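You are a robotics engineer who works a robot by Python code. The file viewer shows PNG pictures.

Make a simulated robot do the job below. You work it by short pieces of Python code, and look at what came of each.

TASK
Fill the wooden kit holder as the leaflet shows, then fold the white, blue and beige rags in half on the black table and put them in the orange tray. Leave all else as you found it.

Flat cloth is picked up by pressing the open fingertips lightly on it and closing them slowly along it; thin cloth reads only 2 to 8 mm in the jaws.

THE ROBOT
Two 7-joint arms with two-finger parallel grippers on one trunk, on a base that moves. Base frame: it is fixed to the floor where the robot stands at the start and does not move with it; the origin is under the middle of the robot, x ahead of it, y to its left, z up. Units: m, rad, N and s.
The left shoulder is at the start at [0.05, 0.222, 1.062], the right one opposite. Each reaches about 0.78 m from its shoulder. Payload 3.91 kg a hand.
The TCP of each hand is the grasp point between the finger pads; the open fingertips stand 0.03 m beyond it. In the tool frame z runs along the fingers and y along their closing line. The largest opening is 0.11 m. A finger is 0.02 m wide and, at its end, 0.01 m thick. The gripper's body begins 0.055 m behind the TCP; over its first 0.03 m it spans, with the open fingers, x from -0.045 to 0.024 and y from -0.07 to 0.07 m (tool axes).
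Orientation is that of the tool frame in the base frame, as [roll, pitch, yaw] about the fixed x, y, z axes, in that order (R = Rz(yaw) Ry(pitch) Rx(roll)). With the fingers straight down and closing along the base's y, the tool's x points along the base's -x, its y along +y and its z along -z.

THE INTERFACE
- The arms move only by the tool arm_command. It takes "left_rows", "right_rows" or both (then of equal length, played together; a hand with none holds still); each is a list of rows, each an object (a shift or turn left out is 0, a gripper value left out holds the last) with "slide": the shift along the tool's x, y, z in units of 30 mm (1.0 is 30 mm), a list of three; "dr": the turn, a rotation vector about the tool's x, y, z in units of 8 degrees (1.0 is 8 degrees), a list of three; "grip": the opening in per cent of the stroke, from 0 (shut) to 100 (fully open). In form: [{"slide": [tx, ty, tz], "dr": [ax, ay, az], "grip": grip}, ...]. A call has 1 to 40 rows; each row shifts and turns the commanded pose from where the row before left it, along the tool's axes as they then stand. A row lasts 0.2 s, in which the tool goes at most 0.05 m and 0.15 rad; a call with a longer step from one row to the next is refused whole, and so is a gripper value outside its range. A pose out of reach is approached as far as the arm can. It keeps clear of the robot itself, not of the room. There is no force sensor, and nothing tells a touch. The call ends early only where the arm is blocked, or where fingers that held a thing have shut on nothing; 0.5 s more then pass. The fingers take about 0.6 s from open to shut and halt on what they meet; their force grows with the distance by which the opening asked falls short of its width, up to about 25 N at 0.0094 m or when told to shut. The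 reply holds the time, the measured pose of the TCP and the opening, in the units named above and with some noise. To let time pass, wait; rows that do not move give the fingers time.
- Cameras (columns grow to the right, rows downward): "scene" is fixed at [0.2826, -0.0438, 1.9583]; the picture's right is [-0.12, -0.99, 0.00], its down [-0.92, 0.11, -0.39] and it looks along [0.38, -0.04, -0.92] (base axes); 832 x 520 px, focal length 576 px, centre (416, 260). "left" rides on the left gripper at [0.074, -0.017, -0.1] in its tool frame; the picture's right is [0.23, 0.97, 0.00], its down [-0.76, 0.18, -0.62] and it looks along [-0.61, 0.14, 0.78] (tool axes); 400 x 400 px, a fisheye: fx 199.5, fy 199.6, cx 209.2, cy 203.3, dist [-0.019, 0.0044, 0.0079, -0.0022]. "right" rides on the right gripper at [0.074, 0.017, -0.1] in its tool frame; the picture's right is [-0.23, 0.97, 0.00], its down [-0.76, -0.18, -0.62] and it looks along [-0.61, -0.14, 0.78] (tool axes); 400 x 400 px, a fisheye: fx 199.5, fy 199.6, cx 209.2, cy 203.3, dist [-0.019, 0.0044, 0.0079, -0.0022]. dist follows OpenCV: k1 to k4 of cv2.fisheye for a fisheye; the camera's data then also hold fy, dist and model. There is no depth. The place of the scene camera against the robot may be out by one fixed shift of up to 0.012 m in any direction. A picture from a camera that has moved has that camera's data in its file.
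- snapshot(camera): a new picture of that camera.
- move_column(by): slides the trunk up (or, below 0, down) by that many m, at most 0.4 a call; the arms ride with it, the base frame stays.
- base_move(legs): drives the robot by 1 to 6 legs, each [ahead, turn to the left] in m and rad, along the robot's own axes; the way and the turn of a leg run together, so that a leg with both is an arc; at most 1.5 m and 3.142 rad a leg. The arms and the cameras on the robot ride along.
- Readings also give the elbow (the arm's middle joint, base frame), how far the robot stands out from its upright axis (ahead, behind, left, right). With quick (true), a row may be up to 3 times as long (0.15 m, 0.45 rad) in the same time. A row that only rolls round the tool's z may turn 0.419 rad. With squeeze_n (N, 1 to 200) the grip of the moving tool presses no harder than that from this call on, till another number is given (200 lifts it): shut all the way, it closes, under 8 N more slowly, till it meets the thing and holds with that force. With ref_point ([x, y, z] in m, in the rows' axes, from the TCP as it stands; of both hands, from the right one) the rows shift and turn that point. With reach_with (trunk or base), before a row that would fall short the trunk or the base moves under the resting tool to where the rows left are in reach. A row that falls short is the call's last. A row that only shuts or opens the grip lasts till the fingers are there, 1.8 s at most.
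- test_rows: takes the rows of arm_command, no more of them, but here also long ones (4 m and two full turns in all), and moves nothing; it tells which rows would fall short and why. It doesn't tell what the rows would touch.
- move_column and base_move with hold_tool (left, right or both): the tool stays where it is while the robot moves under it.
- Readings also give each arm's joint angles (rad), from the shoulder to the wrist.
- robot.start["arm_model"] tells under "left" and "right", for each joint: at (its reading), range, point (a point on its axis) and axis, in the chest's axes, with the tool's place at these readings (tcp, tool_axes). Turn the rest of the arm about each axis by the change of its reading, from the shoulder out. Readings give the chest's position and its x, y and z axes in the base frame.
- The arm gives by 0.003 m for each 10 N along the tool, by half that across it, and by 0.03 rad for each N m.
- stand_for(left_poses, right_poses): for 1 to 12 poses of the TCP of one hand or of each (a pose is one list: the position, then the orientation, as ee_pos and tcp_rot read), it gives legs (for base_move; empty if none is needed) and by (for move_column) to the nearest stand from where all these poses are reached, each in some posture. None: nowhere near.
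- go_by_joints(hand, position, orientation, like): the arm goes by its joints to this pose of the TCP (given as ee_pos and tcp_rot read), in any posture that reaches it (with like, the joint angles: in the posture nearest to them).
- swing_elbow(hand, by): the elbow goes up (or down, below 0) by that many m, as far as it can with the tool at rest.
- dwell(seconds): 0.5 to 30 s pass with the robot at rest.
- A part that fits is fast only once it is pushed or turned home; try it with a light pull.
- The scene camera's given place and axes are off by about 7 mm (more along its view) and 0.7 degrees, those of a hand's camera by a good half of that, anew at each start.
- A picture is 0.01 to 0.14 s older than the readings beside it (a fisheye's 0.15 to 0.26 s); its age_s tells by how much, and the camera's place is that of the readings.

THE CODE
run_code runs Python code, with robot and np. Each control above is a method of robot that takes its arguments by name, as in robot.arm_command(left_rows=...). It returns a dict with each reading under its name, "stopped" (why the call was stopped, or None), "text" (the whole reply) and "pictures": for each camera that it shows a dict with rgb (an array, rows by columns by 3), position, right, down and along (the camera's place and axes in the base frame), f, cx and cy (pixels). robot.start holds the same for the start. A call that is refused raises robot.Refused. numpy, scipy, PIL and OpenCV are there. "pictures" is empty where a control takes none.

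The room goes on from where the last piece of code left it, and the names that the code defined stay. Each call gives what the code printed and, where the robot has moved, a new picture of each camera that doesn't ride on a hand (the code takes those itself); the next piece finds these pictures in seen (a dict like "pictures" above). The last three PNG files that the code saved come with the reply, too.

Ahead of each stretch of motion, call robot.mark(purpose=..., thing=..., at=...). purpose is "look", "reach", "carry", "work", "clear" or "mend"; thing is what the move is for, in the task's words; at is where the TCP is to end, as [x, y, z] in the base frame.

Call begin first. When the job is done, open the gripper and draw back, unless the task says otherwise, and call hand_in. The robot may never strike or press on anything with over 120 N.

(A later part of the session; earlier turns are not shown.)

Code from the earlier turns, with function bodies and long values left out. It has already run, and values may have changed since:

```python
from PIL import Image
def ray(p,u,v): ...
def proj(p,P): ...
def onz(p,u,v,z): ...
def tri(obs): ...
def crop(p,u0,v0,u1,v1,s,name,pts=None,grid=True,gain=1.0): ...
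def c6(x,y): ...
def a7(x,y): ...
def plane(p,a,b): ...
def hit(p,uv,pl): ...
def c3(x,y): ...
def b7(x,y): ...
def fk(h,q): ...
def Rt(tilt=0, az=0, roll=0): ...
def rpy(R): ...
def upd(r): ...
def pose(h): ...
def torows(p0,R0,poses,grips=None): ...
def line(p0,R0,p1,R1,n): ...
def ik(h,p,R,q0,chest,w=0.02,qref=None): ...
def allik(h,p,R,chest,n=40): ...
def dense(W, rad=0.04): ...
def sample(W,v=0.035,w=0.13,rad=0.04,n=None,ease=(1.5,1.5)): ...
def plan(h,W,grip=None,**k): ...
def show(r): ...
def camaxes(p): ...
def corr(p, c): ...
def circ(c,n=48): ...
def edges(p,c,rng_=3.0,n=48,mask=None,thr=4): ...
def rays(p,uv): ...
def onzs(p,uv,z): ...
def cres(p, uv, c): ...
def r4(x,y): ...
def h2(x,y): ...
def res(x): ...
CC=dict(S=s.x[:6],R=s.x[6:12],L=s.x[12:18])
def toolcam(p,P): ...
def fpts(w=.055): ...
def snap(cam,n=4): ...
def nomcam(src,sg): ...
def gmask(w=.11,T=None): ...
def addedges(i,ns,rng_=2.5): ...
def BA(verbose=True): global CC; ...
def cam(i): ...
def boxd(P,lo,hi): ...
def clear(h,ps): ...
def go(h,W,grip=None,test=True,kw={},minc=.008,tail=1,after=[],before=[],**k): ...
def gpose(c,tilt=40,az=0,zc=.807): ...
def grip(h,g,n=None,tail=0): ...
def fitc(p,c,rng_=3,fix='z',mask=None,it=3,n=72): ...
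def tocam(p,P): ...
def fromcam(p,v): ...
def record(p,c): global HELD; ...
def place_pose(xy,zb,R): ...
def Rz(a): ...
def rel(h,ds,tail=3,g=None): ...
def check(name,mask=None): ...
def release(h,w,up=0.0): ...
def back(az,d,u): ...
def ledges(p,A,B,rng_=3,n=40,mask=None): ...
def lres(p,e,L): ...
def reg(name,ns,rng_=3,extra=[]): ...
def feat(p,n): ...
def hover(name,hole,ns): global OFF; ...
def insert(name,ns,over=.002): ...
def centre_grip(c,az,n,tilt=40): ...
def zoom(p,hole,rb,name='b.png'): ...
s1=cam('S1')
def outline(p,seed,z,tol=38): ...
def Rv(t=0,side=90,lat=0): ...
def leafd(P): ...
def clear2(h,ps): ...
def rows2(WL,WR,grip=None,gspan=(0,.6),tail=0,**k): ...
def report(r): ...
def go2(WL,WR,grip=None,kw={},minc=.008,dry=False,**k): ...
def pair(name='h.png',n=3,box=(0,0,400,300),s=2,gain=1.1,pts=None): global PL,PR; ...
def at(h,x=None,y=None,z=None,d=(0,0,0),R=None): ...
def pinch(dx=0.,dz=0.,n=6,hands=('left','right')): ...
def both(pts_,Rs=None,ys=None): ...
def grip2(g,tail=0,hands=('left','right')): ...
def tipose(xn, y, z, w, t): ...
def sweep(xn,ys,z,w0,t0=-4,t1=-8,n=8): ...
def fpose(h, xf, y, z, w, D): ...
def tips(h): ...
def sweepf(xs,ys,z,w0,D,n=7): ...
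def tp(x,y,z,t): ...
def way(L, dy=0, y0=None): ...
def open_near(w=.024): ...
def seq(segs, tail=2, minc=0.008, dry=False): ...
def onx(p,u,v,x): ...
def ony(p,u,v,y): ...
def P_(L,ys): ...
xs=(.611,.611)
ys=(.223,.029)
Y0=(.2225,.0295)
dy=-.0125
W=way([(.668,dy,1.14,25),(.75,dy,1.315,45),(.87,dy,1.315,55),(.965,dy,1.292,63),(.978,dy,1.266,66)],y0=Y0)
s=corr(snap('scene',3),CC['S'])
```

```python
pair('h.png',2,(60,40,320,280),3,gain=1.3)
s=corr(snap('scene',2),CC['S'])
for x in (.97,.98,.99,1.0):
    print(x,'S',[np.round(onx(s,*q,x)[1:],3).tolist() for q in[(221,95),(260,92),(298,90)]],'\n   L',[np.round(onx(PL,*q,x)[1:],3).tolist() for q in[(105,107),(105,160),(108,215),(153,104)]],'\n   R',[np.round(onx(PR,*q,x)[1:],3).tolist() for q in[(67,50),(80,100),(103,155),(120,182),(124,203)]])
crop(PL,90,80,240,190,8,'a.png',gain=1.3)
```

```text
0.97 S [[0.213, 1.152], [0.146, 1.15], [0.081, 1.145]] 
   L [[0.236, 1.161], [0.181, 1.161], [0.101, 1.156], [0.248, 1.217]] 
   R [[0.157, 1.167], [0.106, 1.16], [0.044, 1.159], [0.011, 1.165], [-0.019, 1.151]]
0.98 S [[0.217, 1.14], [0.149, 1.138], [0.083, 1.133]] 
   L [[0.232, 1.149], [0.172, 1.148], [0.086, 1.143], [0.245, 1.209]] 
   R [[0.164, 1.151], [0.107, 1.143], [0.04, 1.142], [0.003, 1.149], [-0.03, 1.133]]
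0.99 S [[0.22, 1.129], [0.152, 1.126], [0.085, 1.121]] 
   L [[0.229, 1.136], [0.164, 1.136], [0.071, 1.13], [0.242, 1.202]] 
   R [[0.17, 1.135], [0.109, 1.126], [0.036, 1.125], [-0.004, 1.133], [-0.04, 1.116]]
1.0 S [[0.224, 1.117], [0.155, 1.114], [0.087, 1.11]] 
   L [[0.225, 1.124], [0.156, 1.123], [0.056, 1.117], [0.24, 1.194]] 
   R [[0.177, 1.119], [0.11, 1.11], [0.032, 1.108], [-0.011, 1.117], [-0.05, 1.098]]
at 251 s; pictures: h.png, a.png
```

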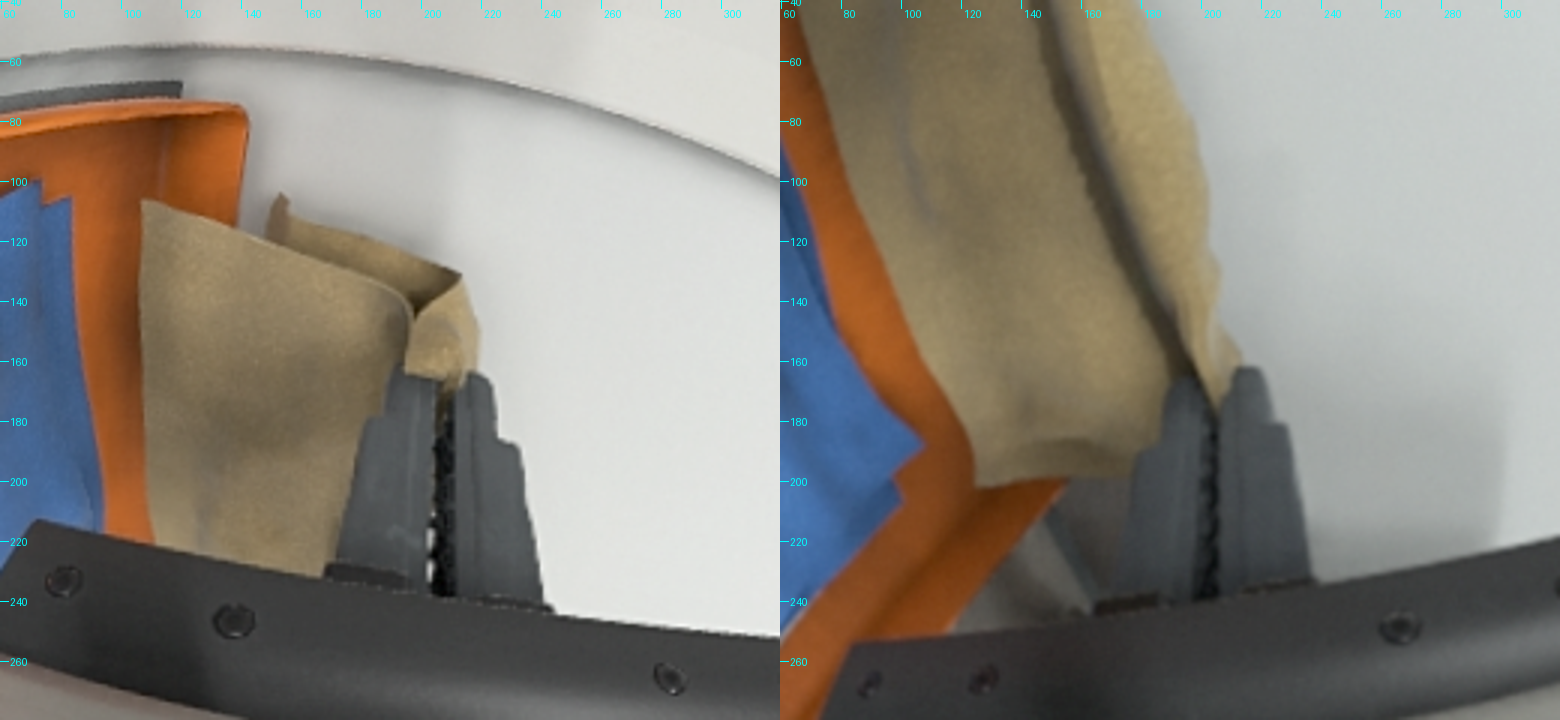

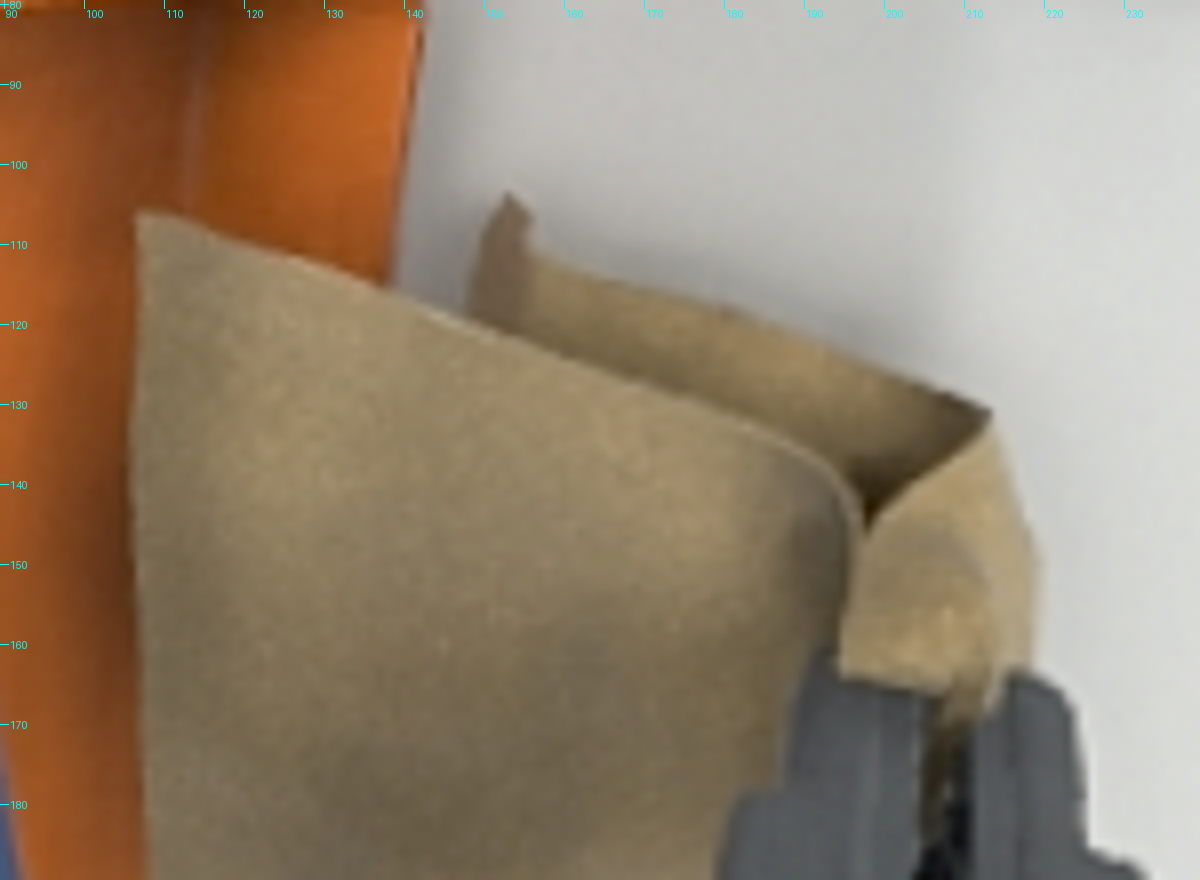

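```python
LL=[(.982,.209,1.249,66),(.958,.209,1.233,61),(.928,.2095,1.209,53)]
RR=[(.988,.017,1.247,67),(.961,.017,1.230,61),(.930,.017,1.207,53)]
r=go2([tp(*q) for q in LL],[tp(*q) for q in RR],v=.012,w=.06,minc=.004,tail=2)
if r:
    pair('h.png',3,(60,40,320,280),3,gain=1.4)
```

```text
rows 11 {'left': {}, 'right': {'body-leaf': 0.023, 'body-tray': 0.039}}
stopped None t 253.5 chest z 1.1812
  left [0.9027 0.2059 1.2277] vs cmd mm [-1.3 -3.6  0.6] [ 0.004 -0.004 -0.002] w 0.0029 q [ 1.75  0.62 -1.31  1.37  1.02 -1.26 -0.82]
  right [0.9042 0.016  1.2254] vs cmd mm [-1.8 -1.   0.3] [ 0.    -0.002  0.   ] w 0.0026 q [ 1.93  0.02 -1.61  0.98 -2.04  1.23 -0.52]
at 254 s; pictures: scene, h.png
```

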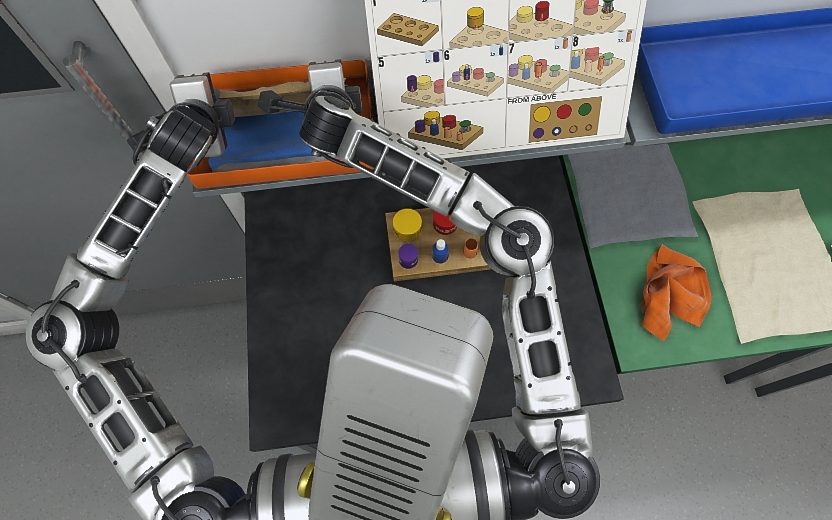

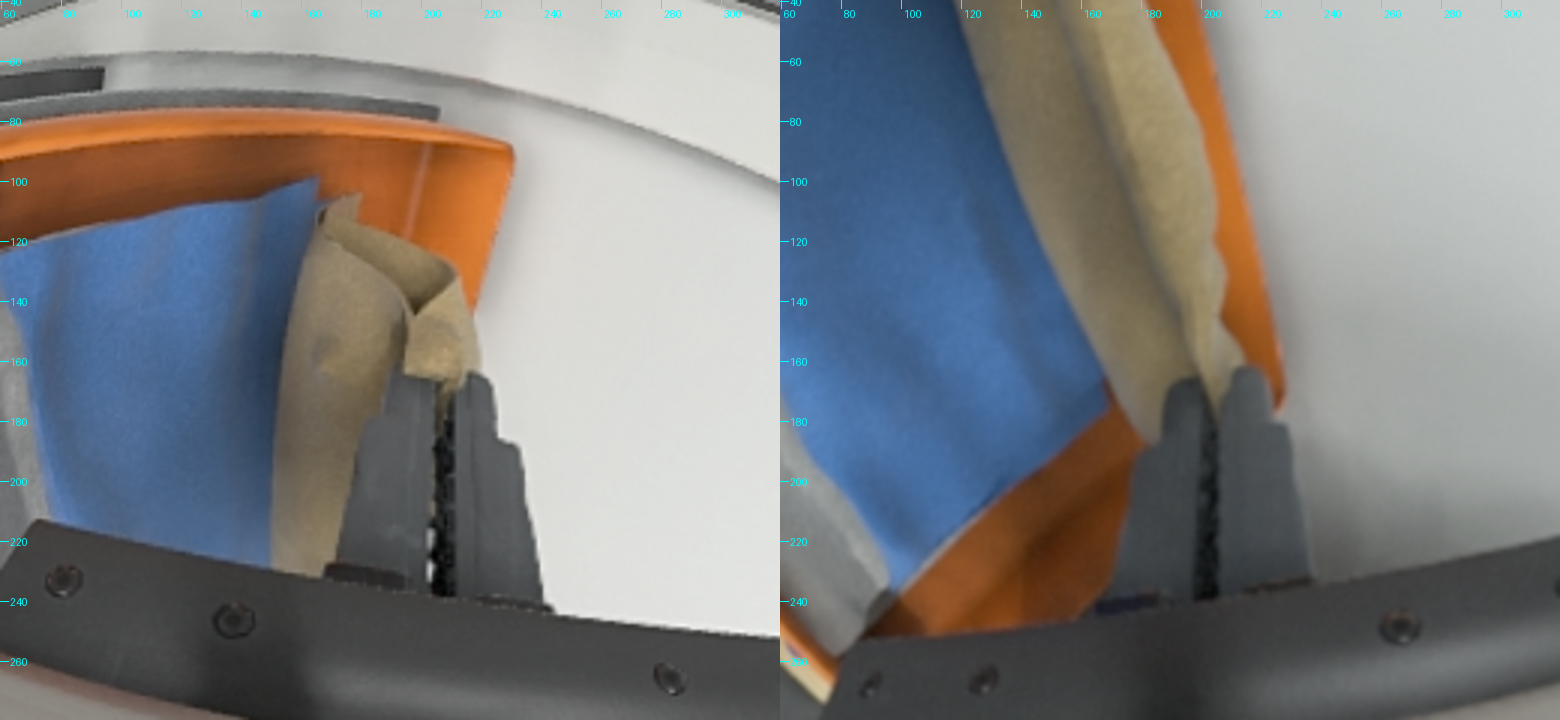

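```python
LL=[(.894,.21,1.177,39),(.875,.21,1.154,29)]
RR=[(.896,.017,1.175,39),(.876,.017,1.154,29)]
r=go2([tp(*q) for q in LL],[tp(*q) for q in RR],v=.012,w=.06,minc=.004,tail=3)
if r:
    pair('h.png',4,(100,60,320,280),4,gain=1.4)
    s=corr(snap('scene',3),CC['S']);crop(s,170,20,400,220,5,'s.png')
```

```text
rows 12 {'left': {'fing-shelf': 0.025, 'fing-tray': 0.034}, 'right': {'body-tray': 0.037, 'body-leaf': 0.023, 'fing-shelf': 0.025, 'fing-tray': 0.035}}
stopped None t 256.0 chest z 1.1812
  left [0.8597 0.207  1.1804] vs cmd mm [-0.8 -3.   0.2] [ 0.007 -0.003 -0.004] w 0.0029 q [ 1.77  0.57 -1.33  1.26  1.3  -1.56 -0.92]
  right [0.8595 0.0163 1.1806] vs cmd mm [-2.  -0.7  0.4] [-0.002 -0.003 -0.002] w 0.0026 q [ 1.89 -0.03 -1.52  0.85 -1.76  1.49 -0.68]
at 256 s; pictures: scene, h.png, s.png
```

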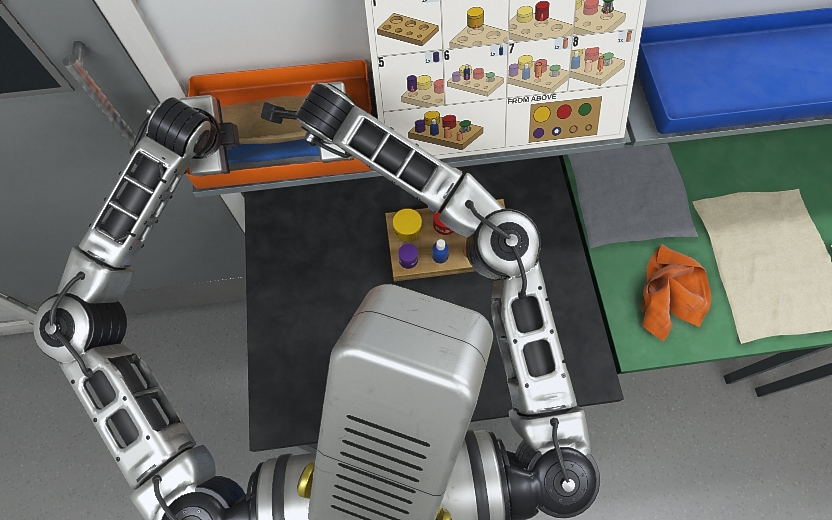

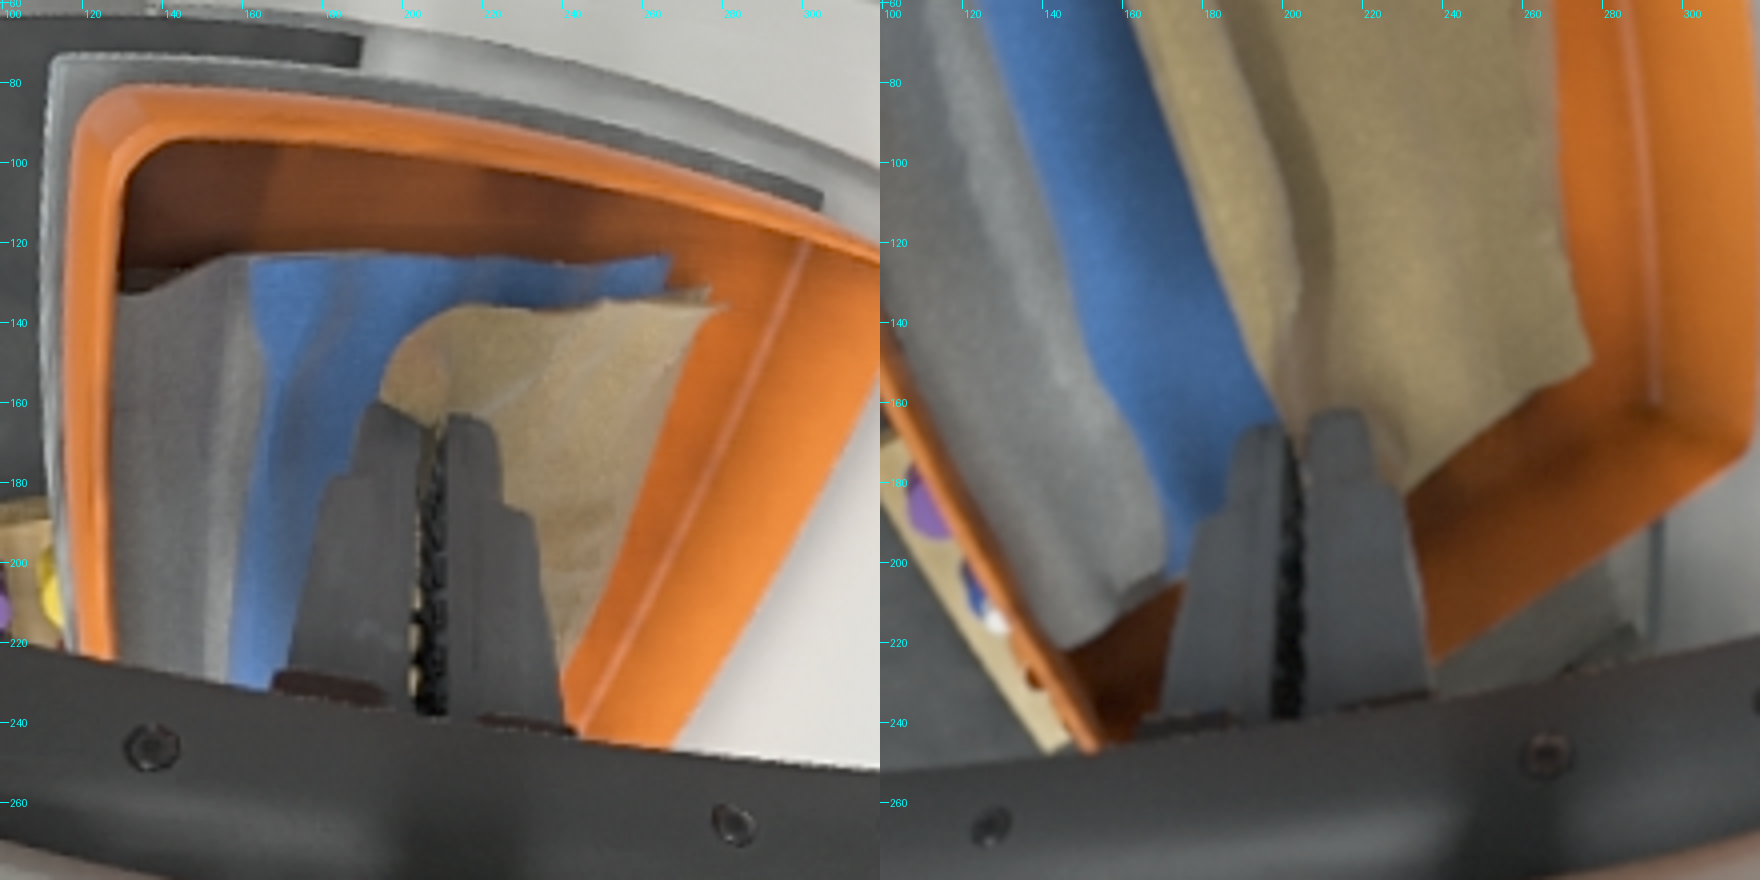

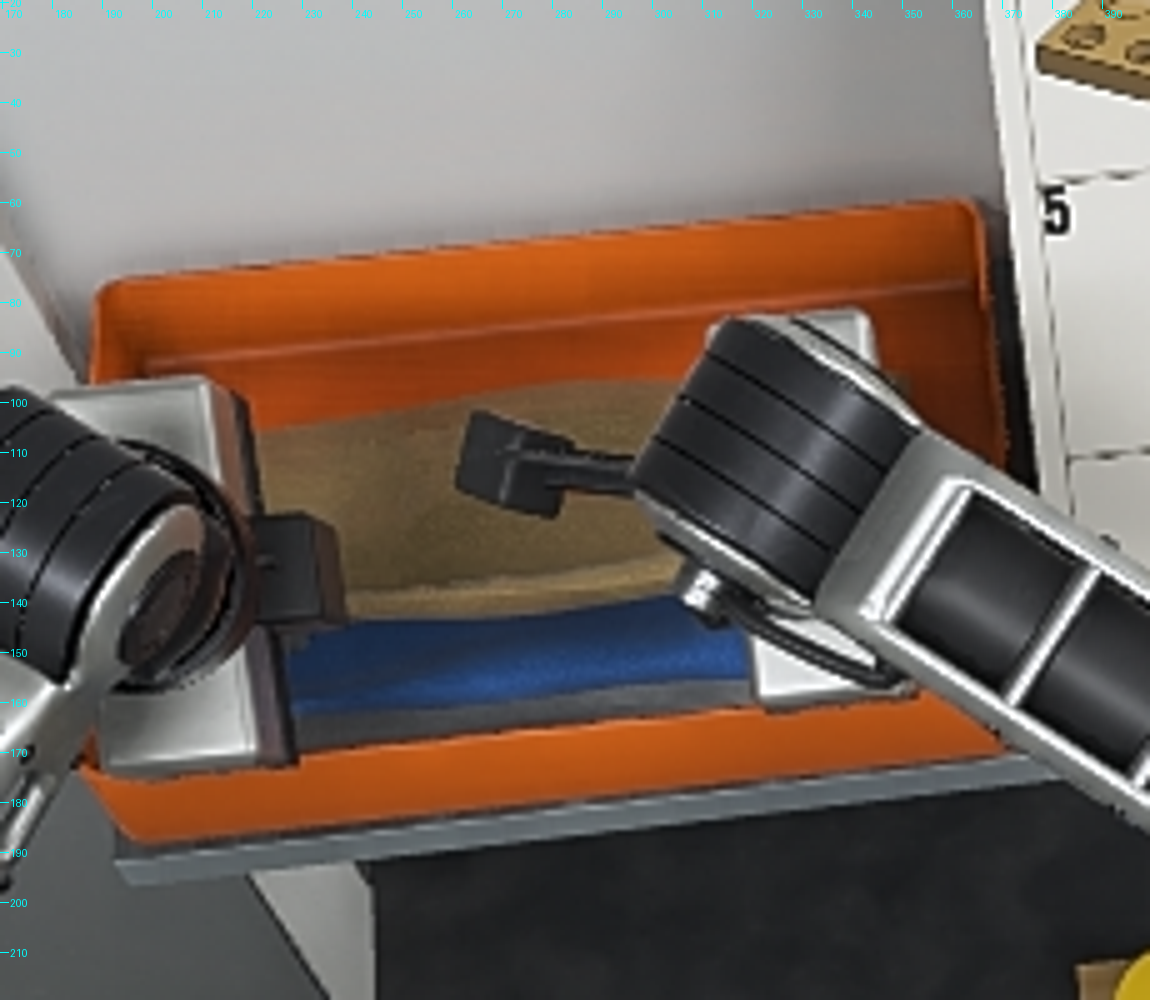

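```python
robot.mark(purpose='clear',thing='beige rag',at=[.82,.114,1.26])
open_near(.02)
W=way([(.879,0,1.196,28),(.84,0,1.234,31)],y0=(.21,.017))
r=go2(*W,v=.02,minc=.004,tail=3)
pair('h.png',4,(100,60,340,260),4,gain=1.4)
```

```text
stopped None t 256.8 chest z 1.1812
  left [0.8664 0.2068 1.1848] vs cmd mm [-1.5 -3.2  0.4] [ 0.007 -0.003 -0.005] w 0.02 q [ 1.78  0.55 -1.33  1.21  1.3  -1.56 -0.94]
  right [0.8668 0.0164 1.1846] vs cmd mm [-2.1 -0.6  0.2] [-0.002 -0.003 -0.002] w 0.0197 q [ 1.89 -0.06 -1.52  0.77 -1.75  1.48 -0.73]
rows 10 {'left': {'fing-shelf': 0.035, 'fing-tray': 0.039}, 'right': {'body-leaf': 0.023, 'fing-shelf': 0.035}}
stopped None t 258.8 chest z 1.1812
  left [0.8235 0.2068 1.2599] vs cmd mm [-1.  -3.2  0.2] [ 0.003 -0.002 -0.004] w 0.02 q [ 1.9   0.58 -1.25  1.3   1.34 -1.71 -0.9 ]
  right [0.8225 0.0169 1.2599] vs cmd mm [-2.  -0.1  0.2] [-0.005  0.    -0.002] w 0.0197 q [ 2.04 -0.02 -1.46  0.9  -1.7   1.61 -0.66]
at 259 s; pictures: scene, h.png
```

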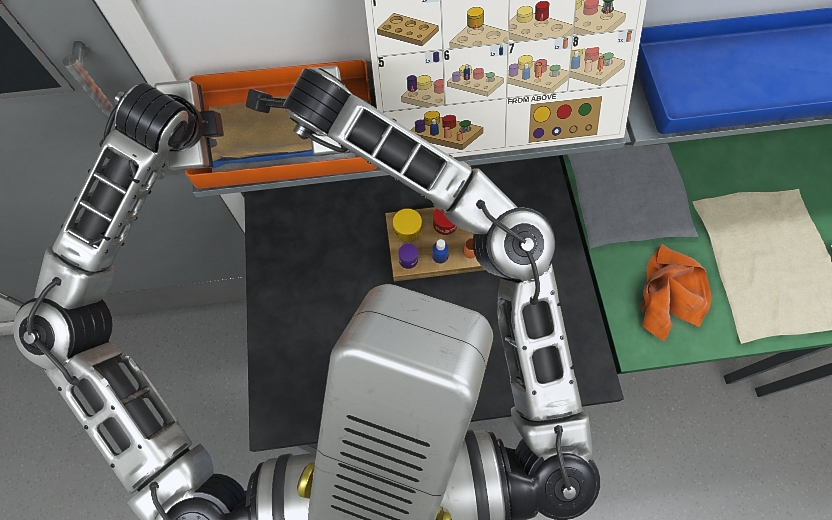

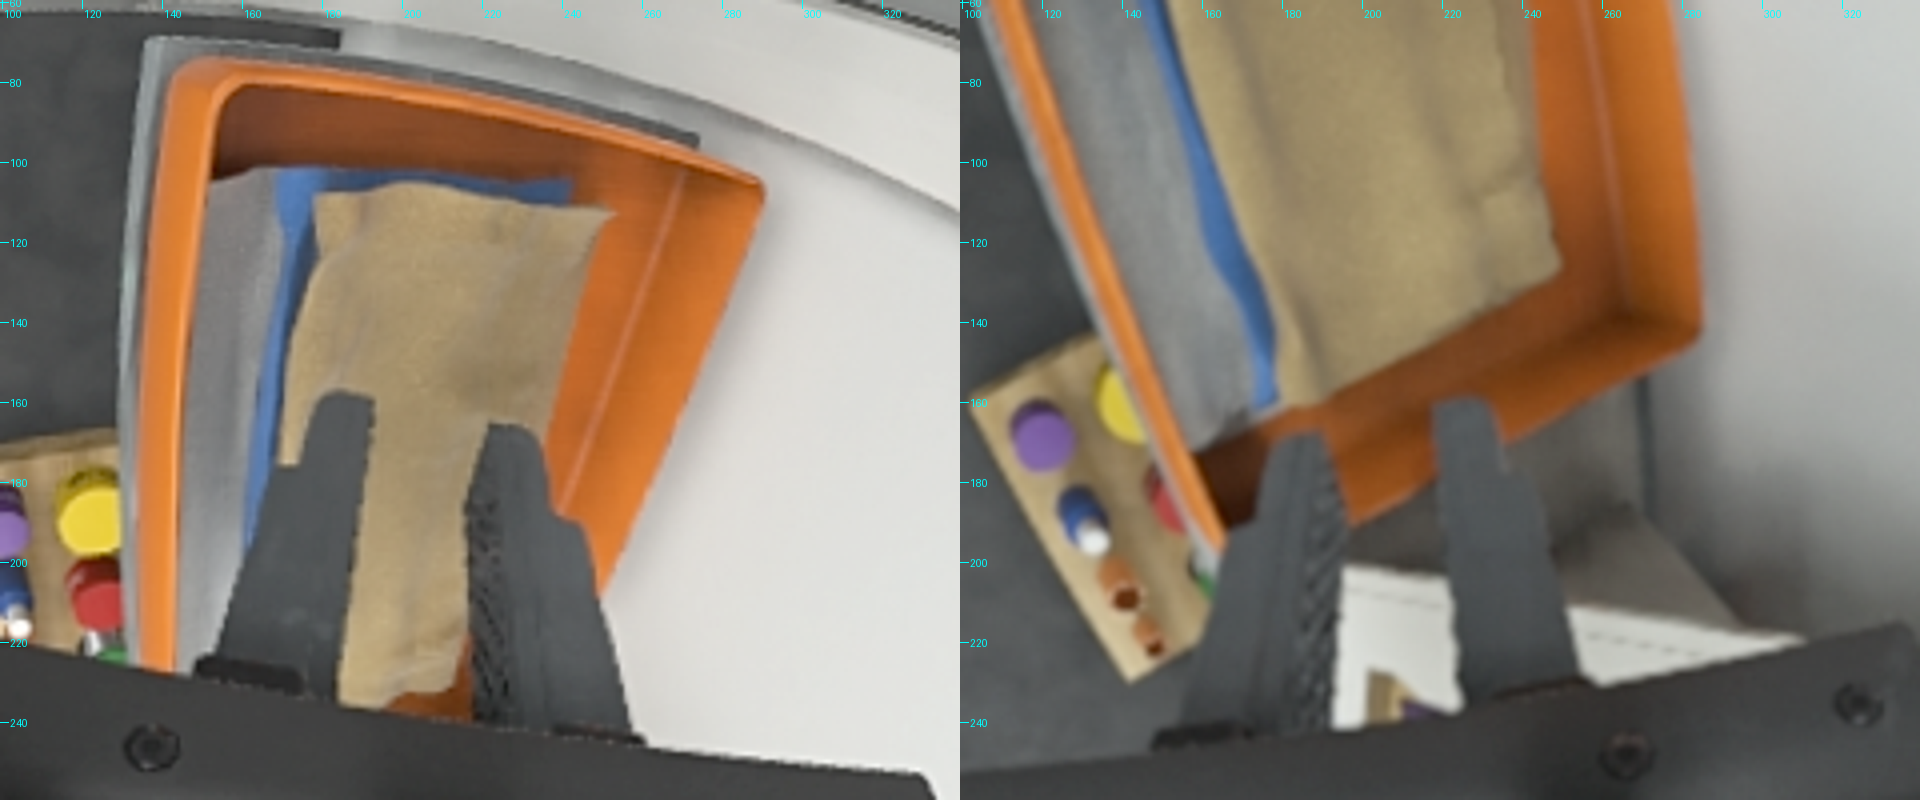

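```python
robot.mark(purpose='clear',thing='beige rag',at=[.67,.114,1.19])
r=go2([tp(.745,.23,1.222,29),tp(.68,.25,1.16,24)],[tp(.745,.0,1.222,29),tp(.66,-.02,1.16,24)],grip=100,gspan=(.25,1),v=.028,tail=3)
pair('h.png',4,(0,0,400,300),2,gain=1.2)
s=corr(snap('scene',4),CC['S']);crop(s,170,0,650,320,3,'s.png')
```

```text
rows 12 {'left': {}, 'right': {}}
stopped None t 261.3 chest z 1.1807
  left [0.6665 0.2475 1.1873] vs cmd mm [-1.3 -2.5 -0.1] [ 0.007 -0.007 -0.002] w 0.1099 q [ 1.82  1.03 -1.2   2.04  1.58 -1.81 -0.59]
  right [ 0.6458 -0.0205  1.1865] vs cmd mm [-2.  -0.5 -0.9] [ 0.    -0.006  0.   ] w 0.1096 q [ 1.98  0.34 -1.38  1.87 -1.52  1.75 -0.04]
at 261 s; pictures: scene, h.png, s.png
```

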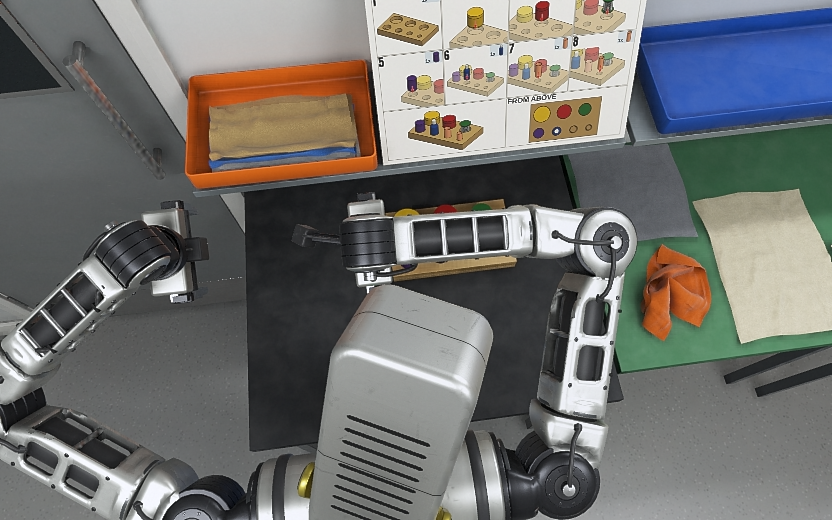

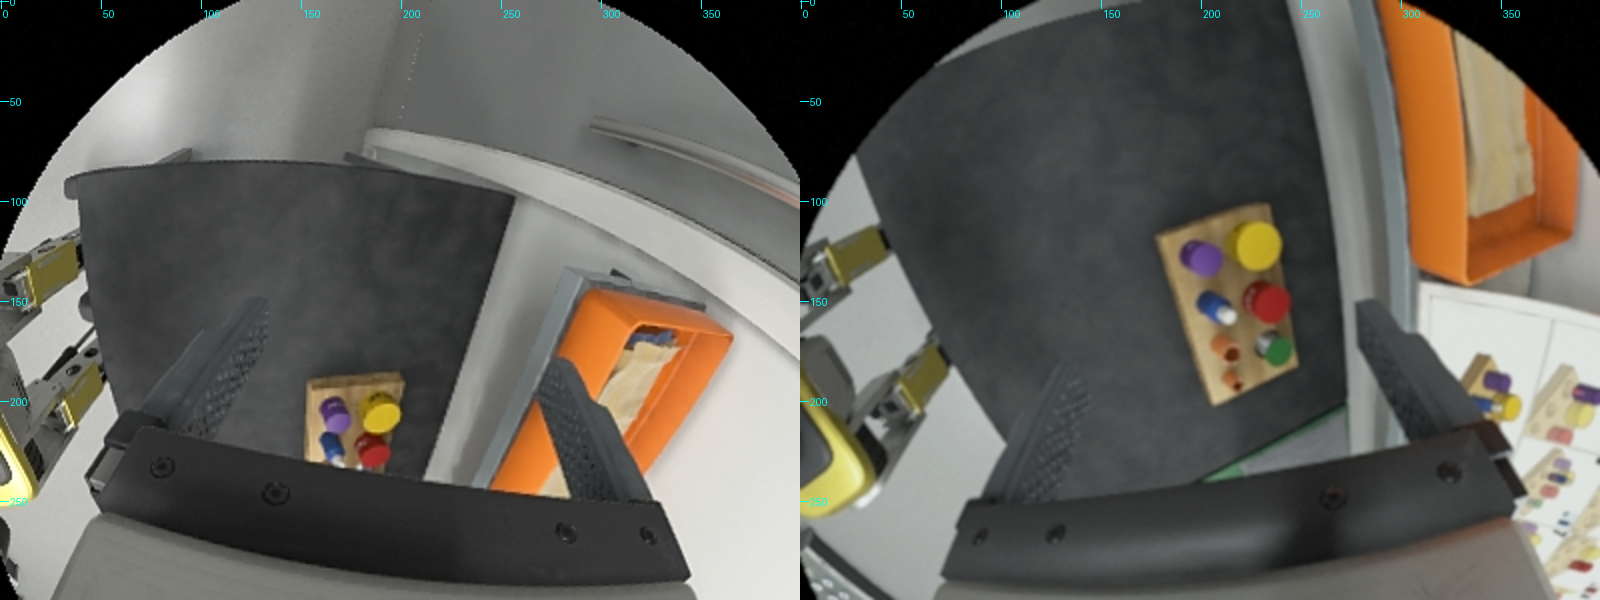

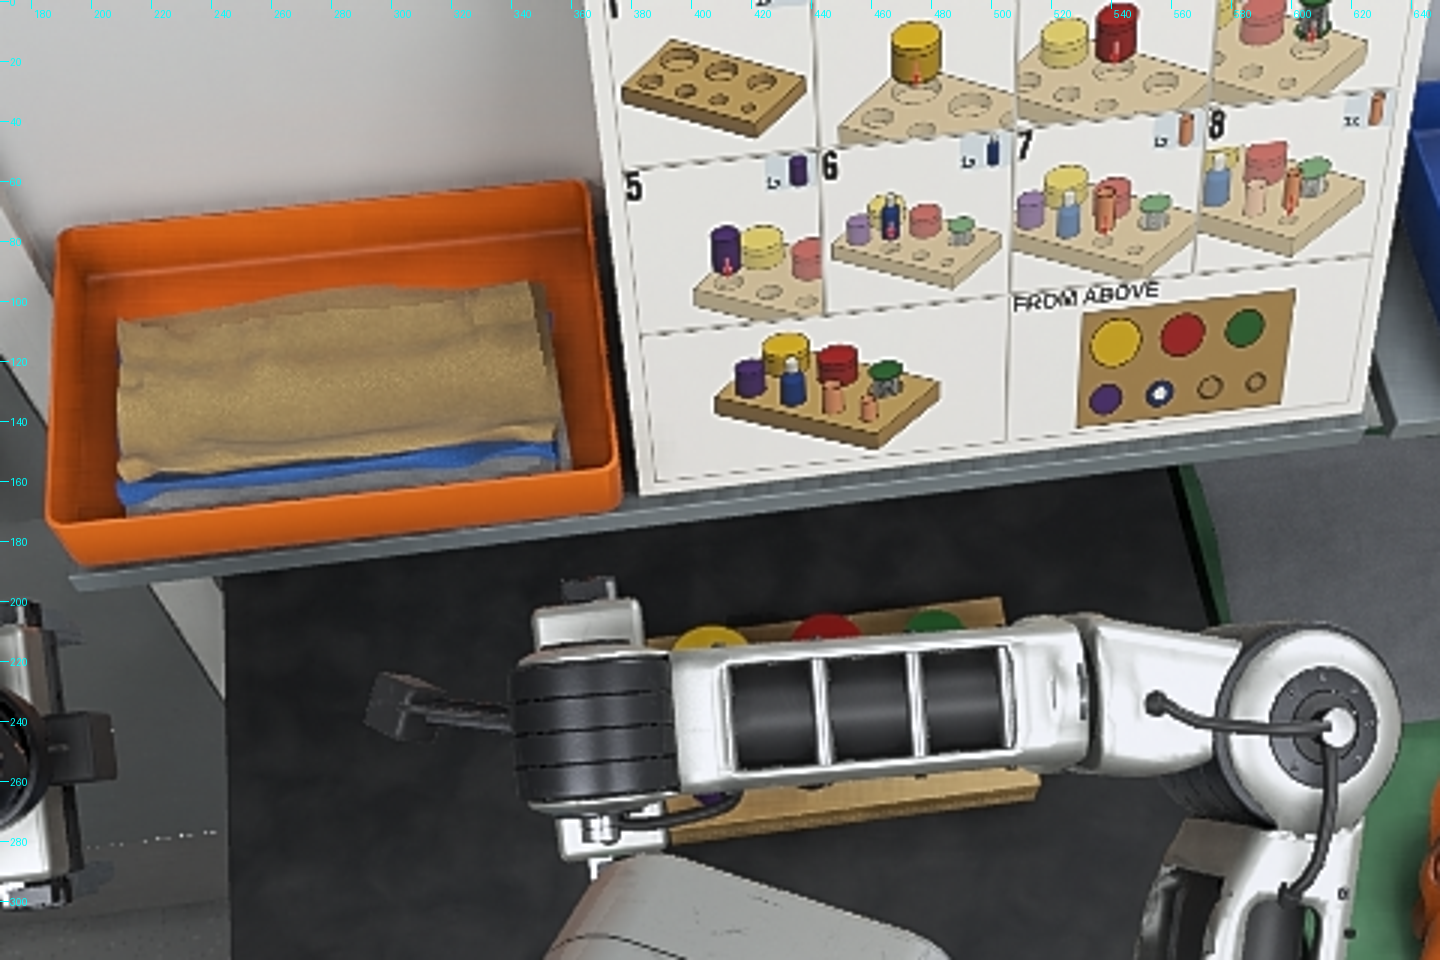

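```python
a=np.array(s1['rgb']).astype(np.uint8);b=np.array(s['rgb']).astype(np.uint8)
Image.fromarray(np.vstack([a,b])).save('cmp.png')
```

```text
at 261 s; pictures: cmp.png
```

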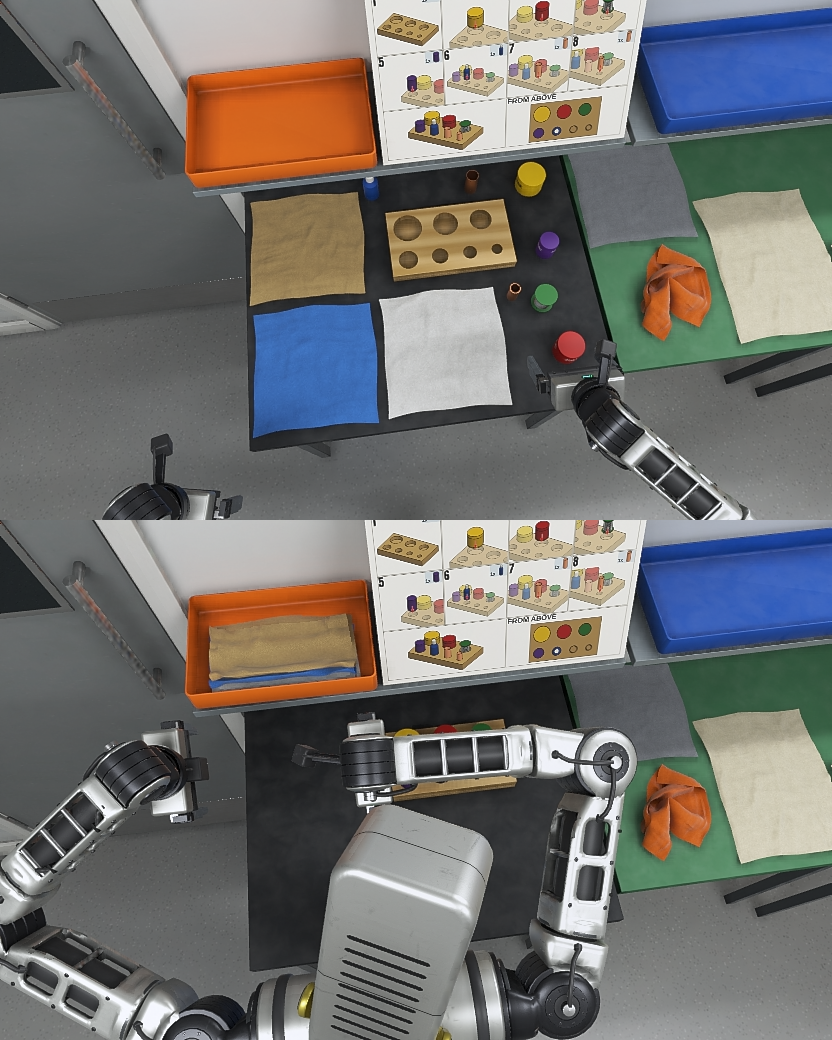

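```python
def ext(p):
    r=np.array(p['rgb']).astype(float)[40:200,170:385];m=(r[...,0]>1.7*r[...,1])&(r[...,0]>3*r[...,2])&(r[...,0]>110)
    import cv2
    c=max(cv2.findContours(m.astype(np.uint8),cv2.RETR_EXTERNAL,cv2.CHAIN_APPROX_NONE)[0],key=cv2.contourArea);h=cv2.convexHull(c);M=cv2.moments(h)
    u,v=M['m10']/M['m00']+170,M['m01']/M['m00']+40;return u,v,onz(s,u,v,1.15)
print(ext(s1),ext(s))
```

```text
(278.53646445838234, 122.22647164510649, array([0.9024, 0.1162, 1.15  ])) (279.337123620417, 123.7953326486363, array([0.899, 0.115, 1.15 ]))
at 261 s; pictures: none, as the robot has not moved
```

Request:
hand_in()

```text
Handed in.
```

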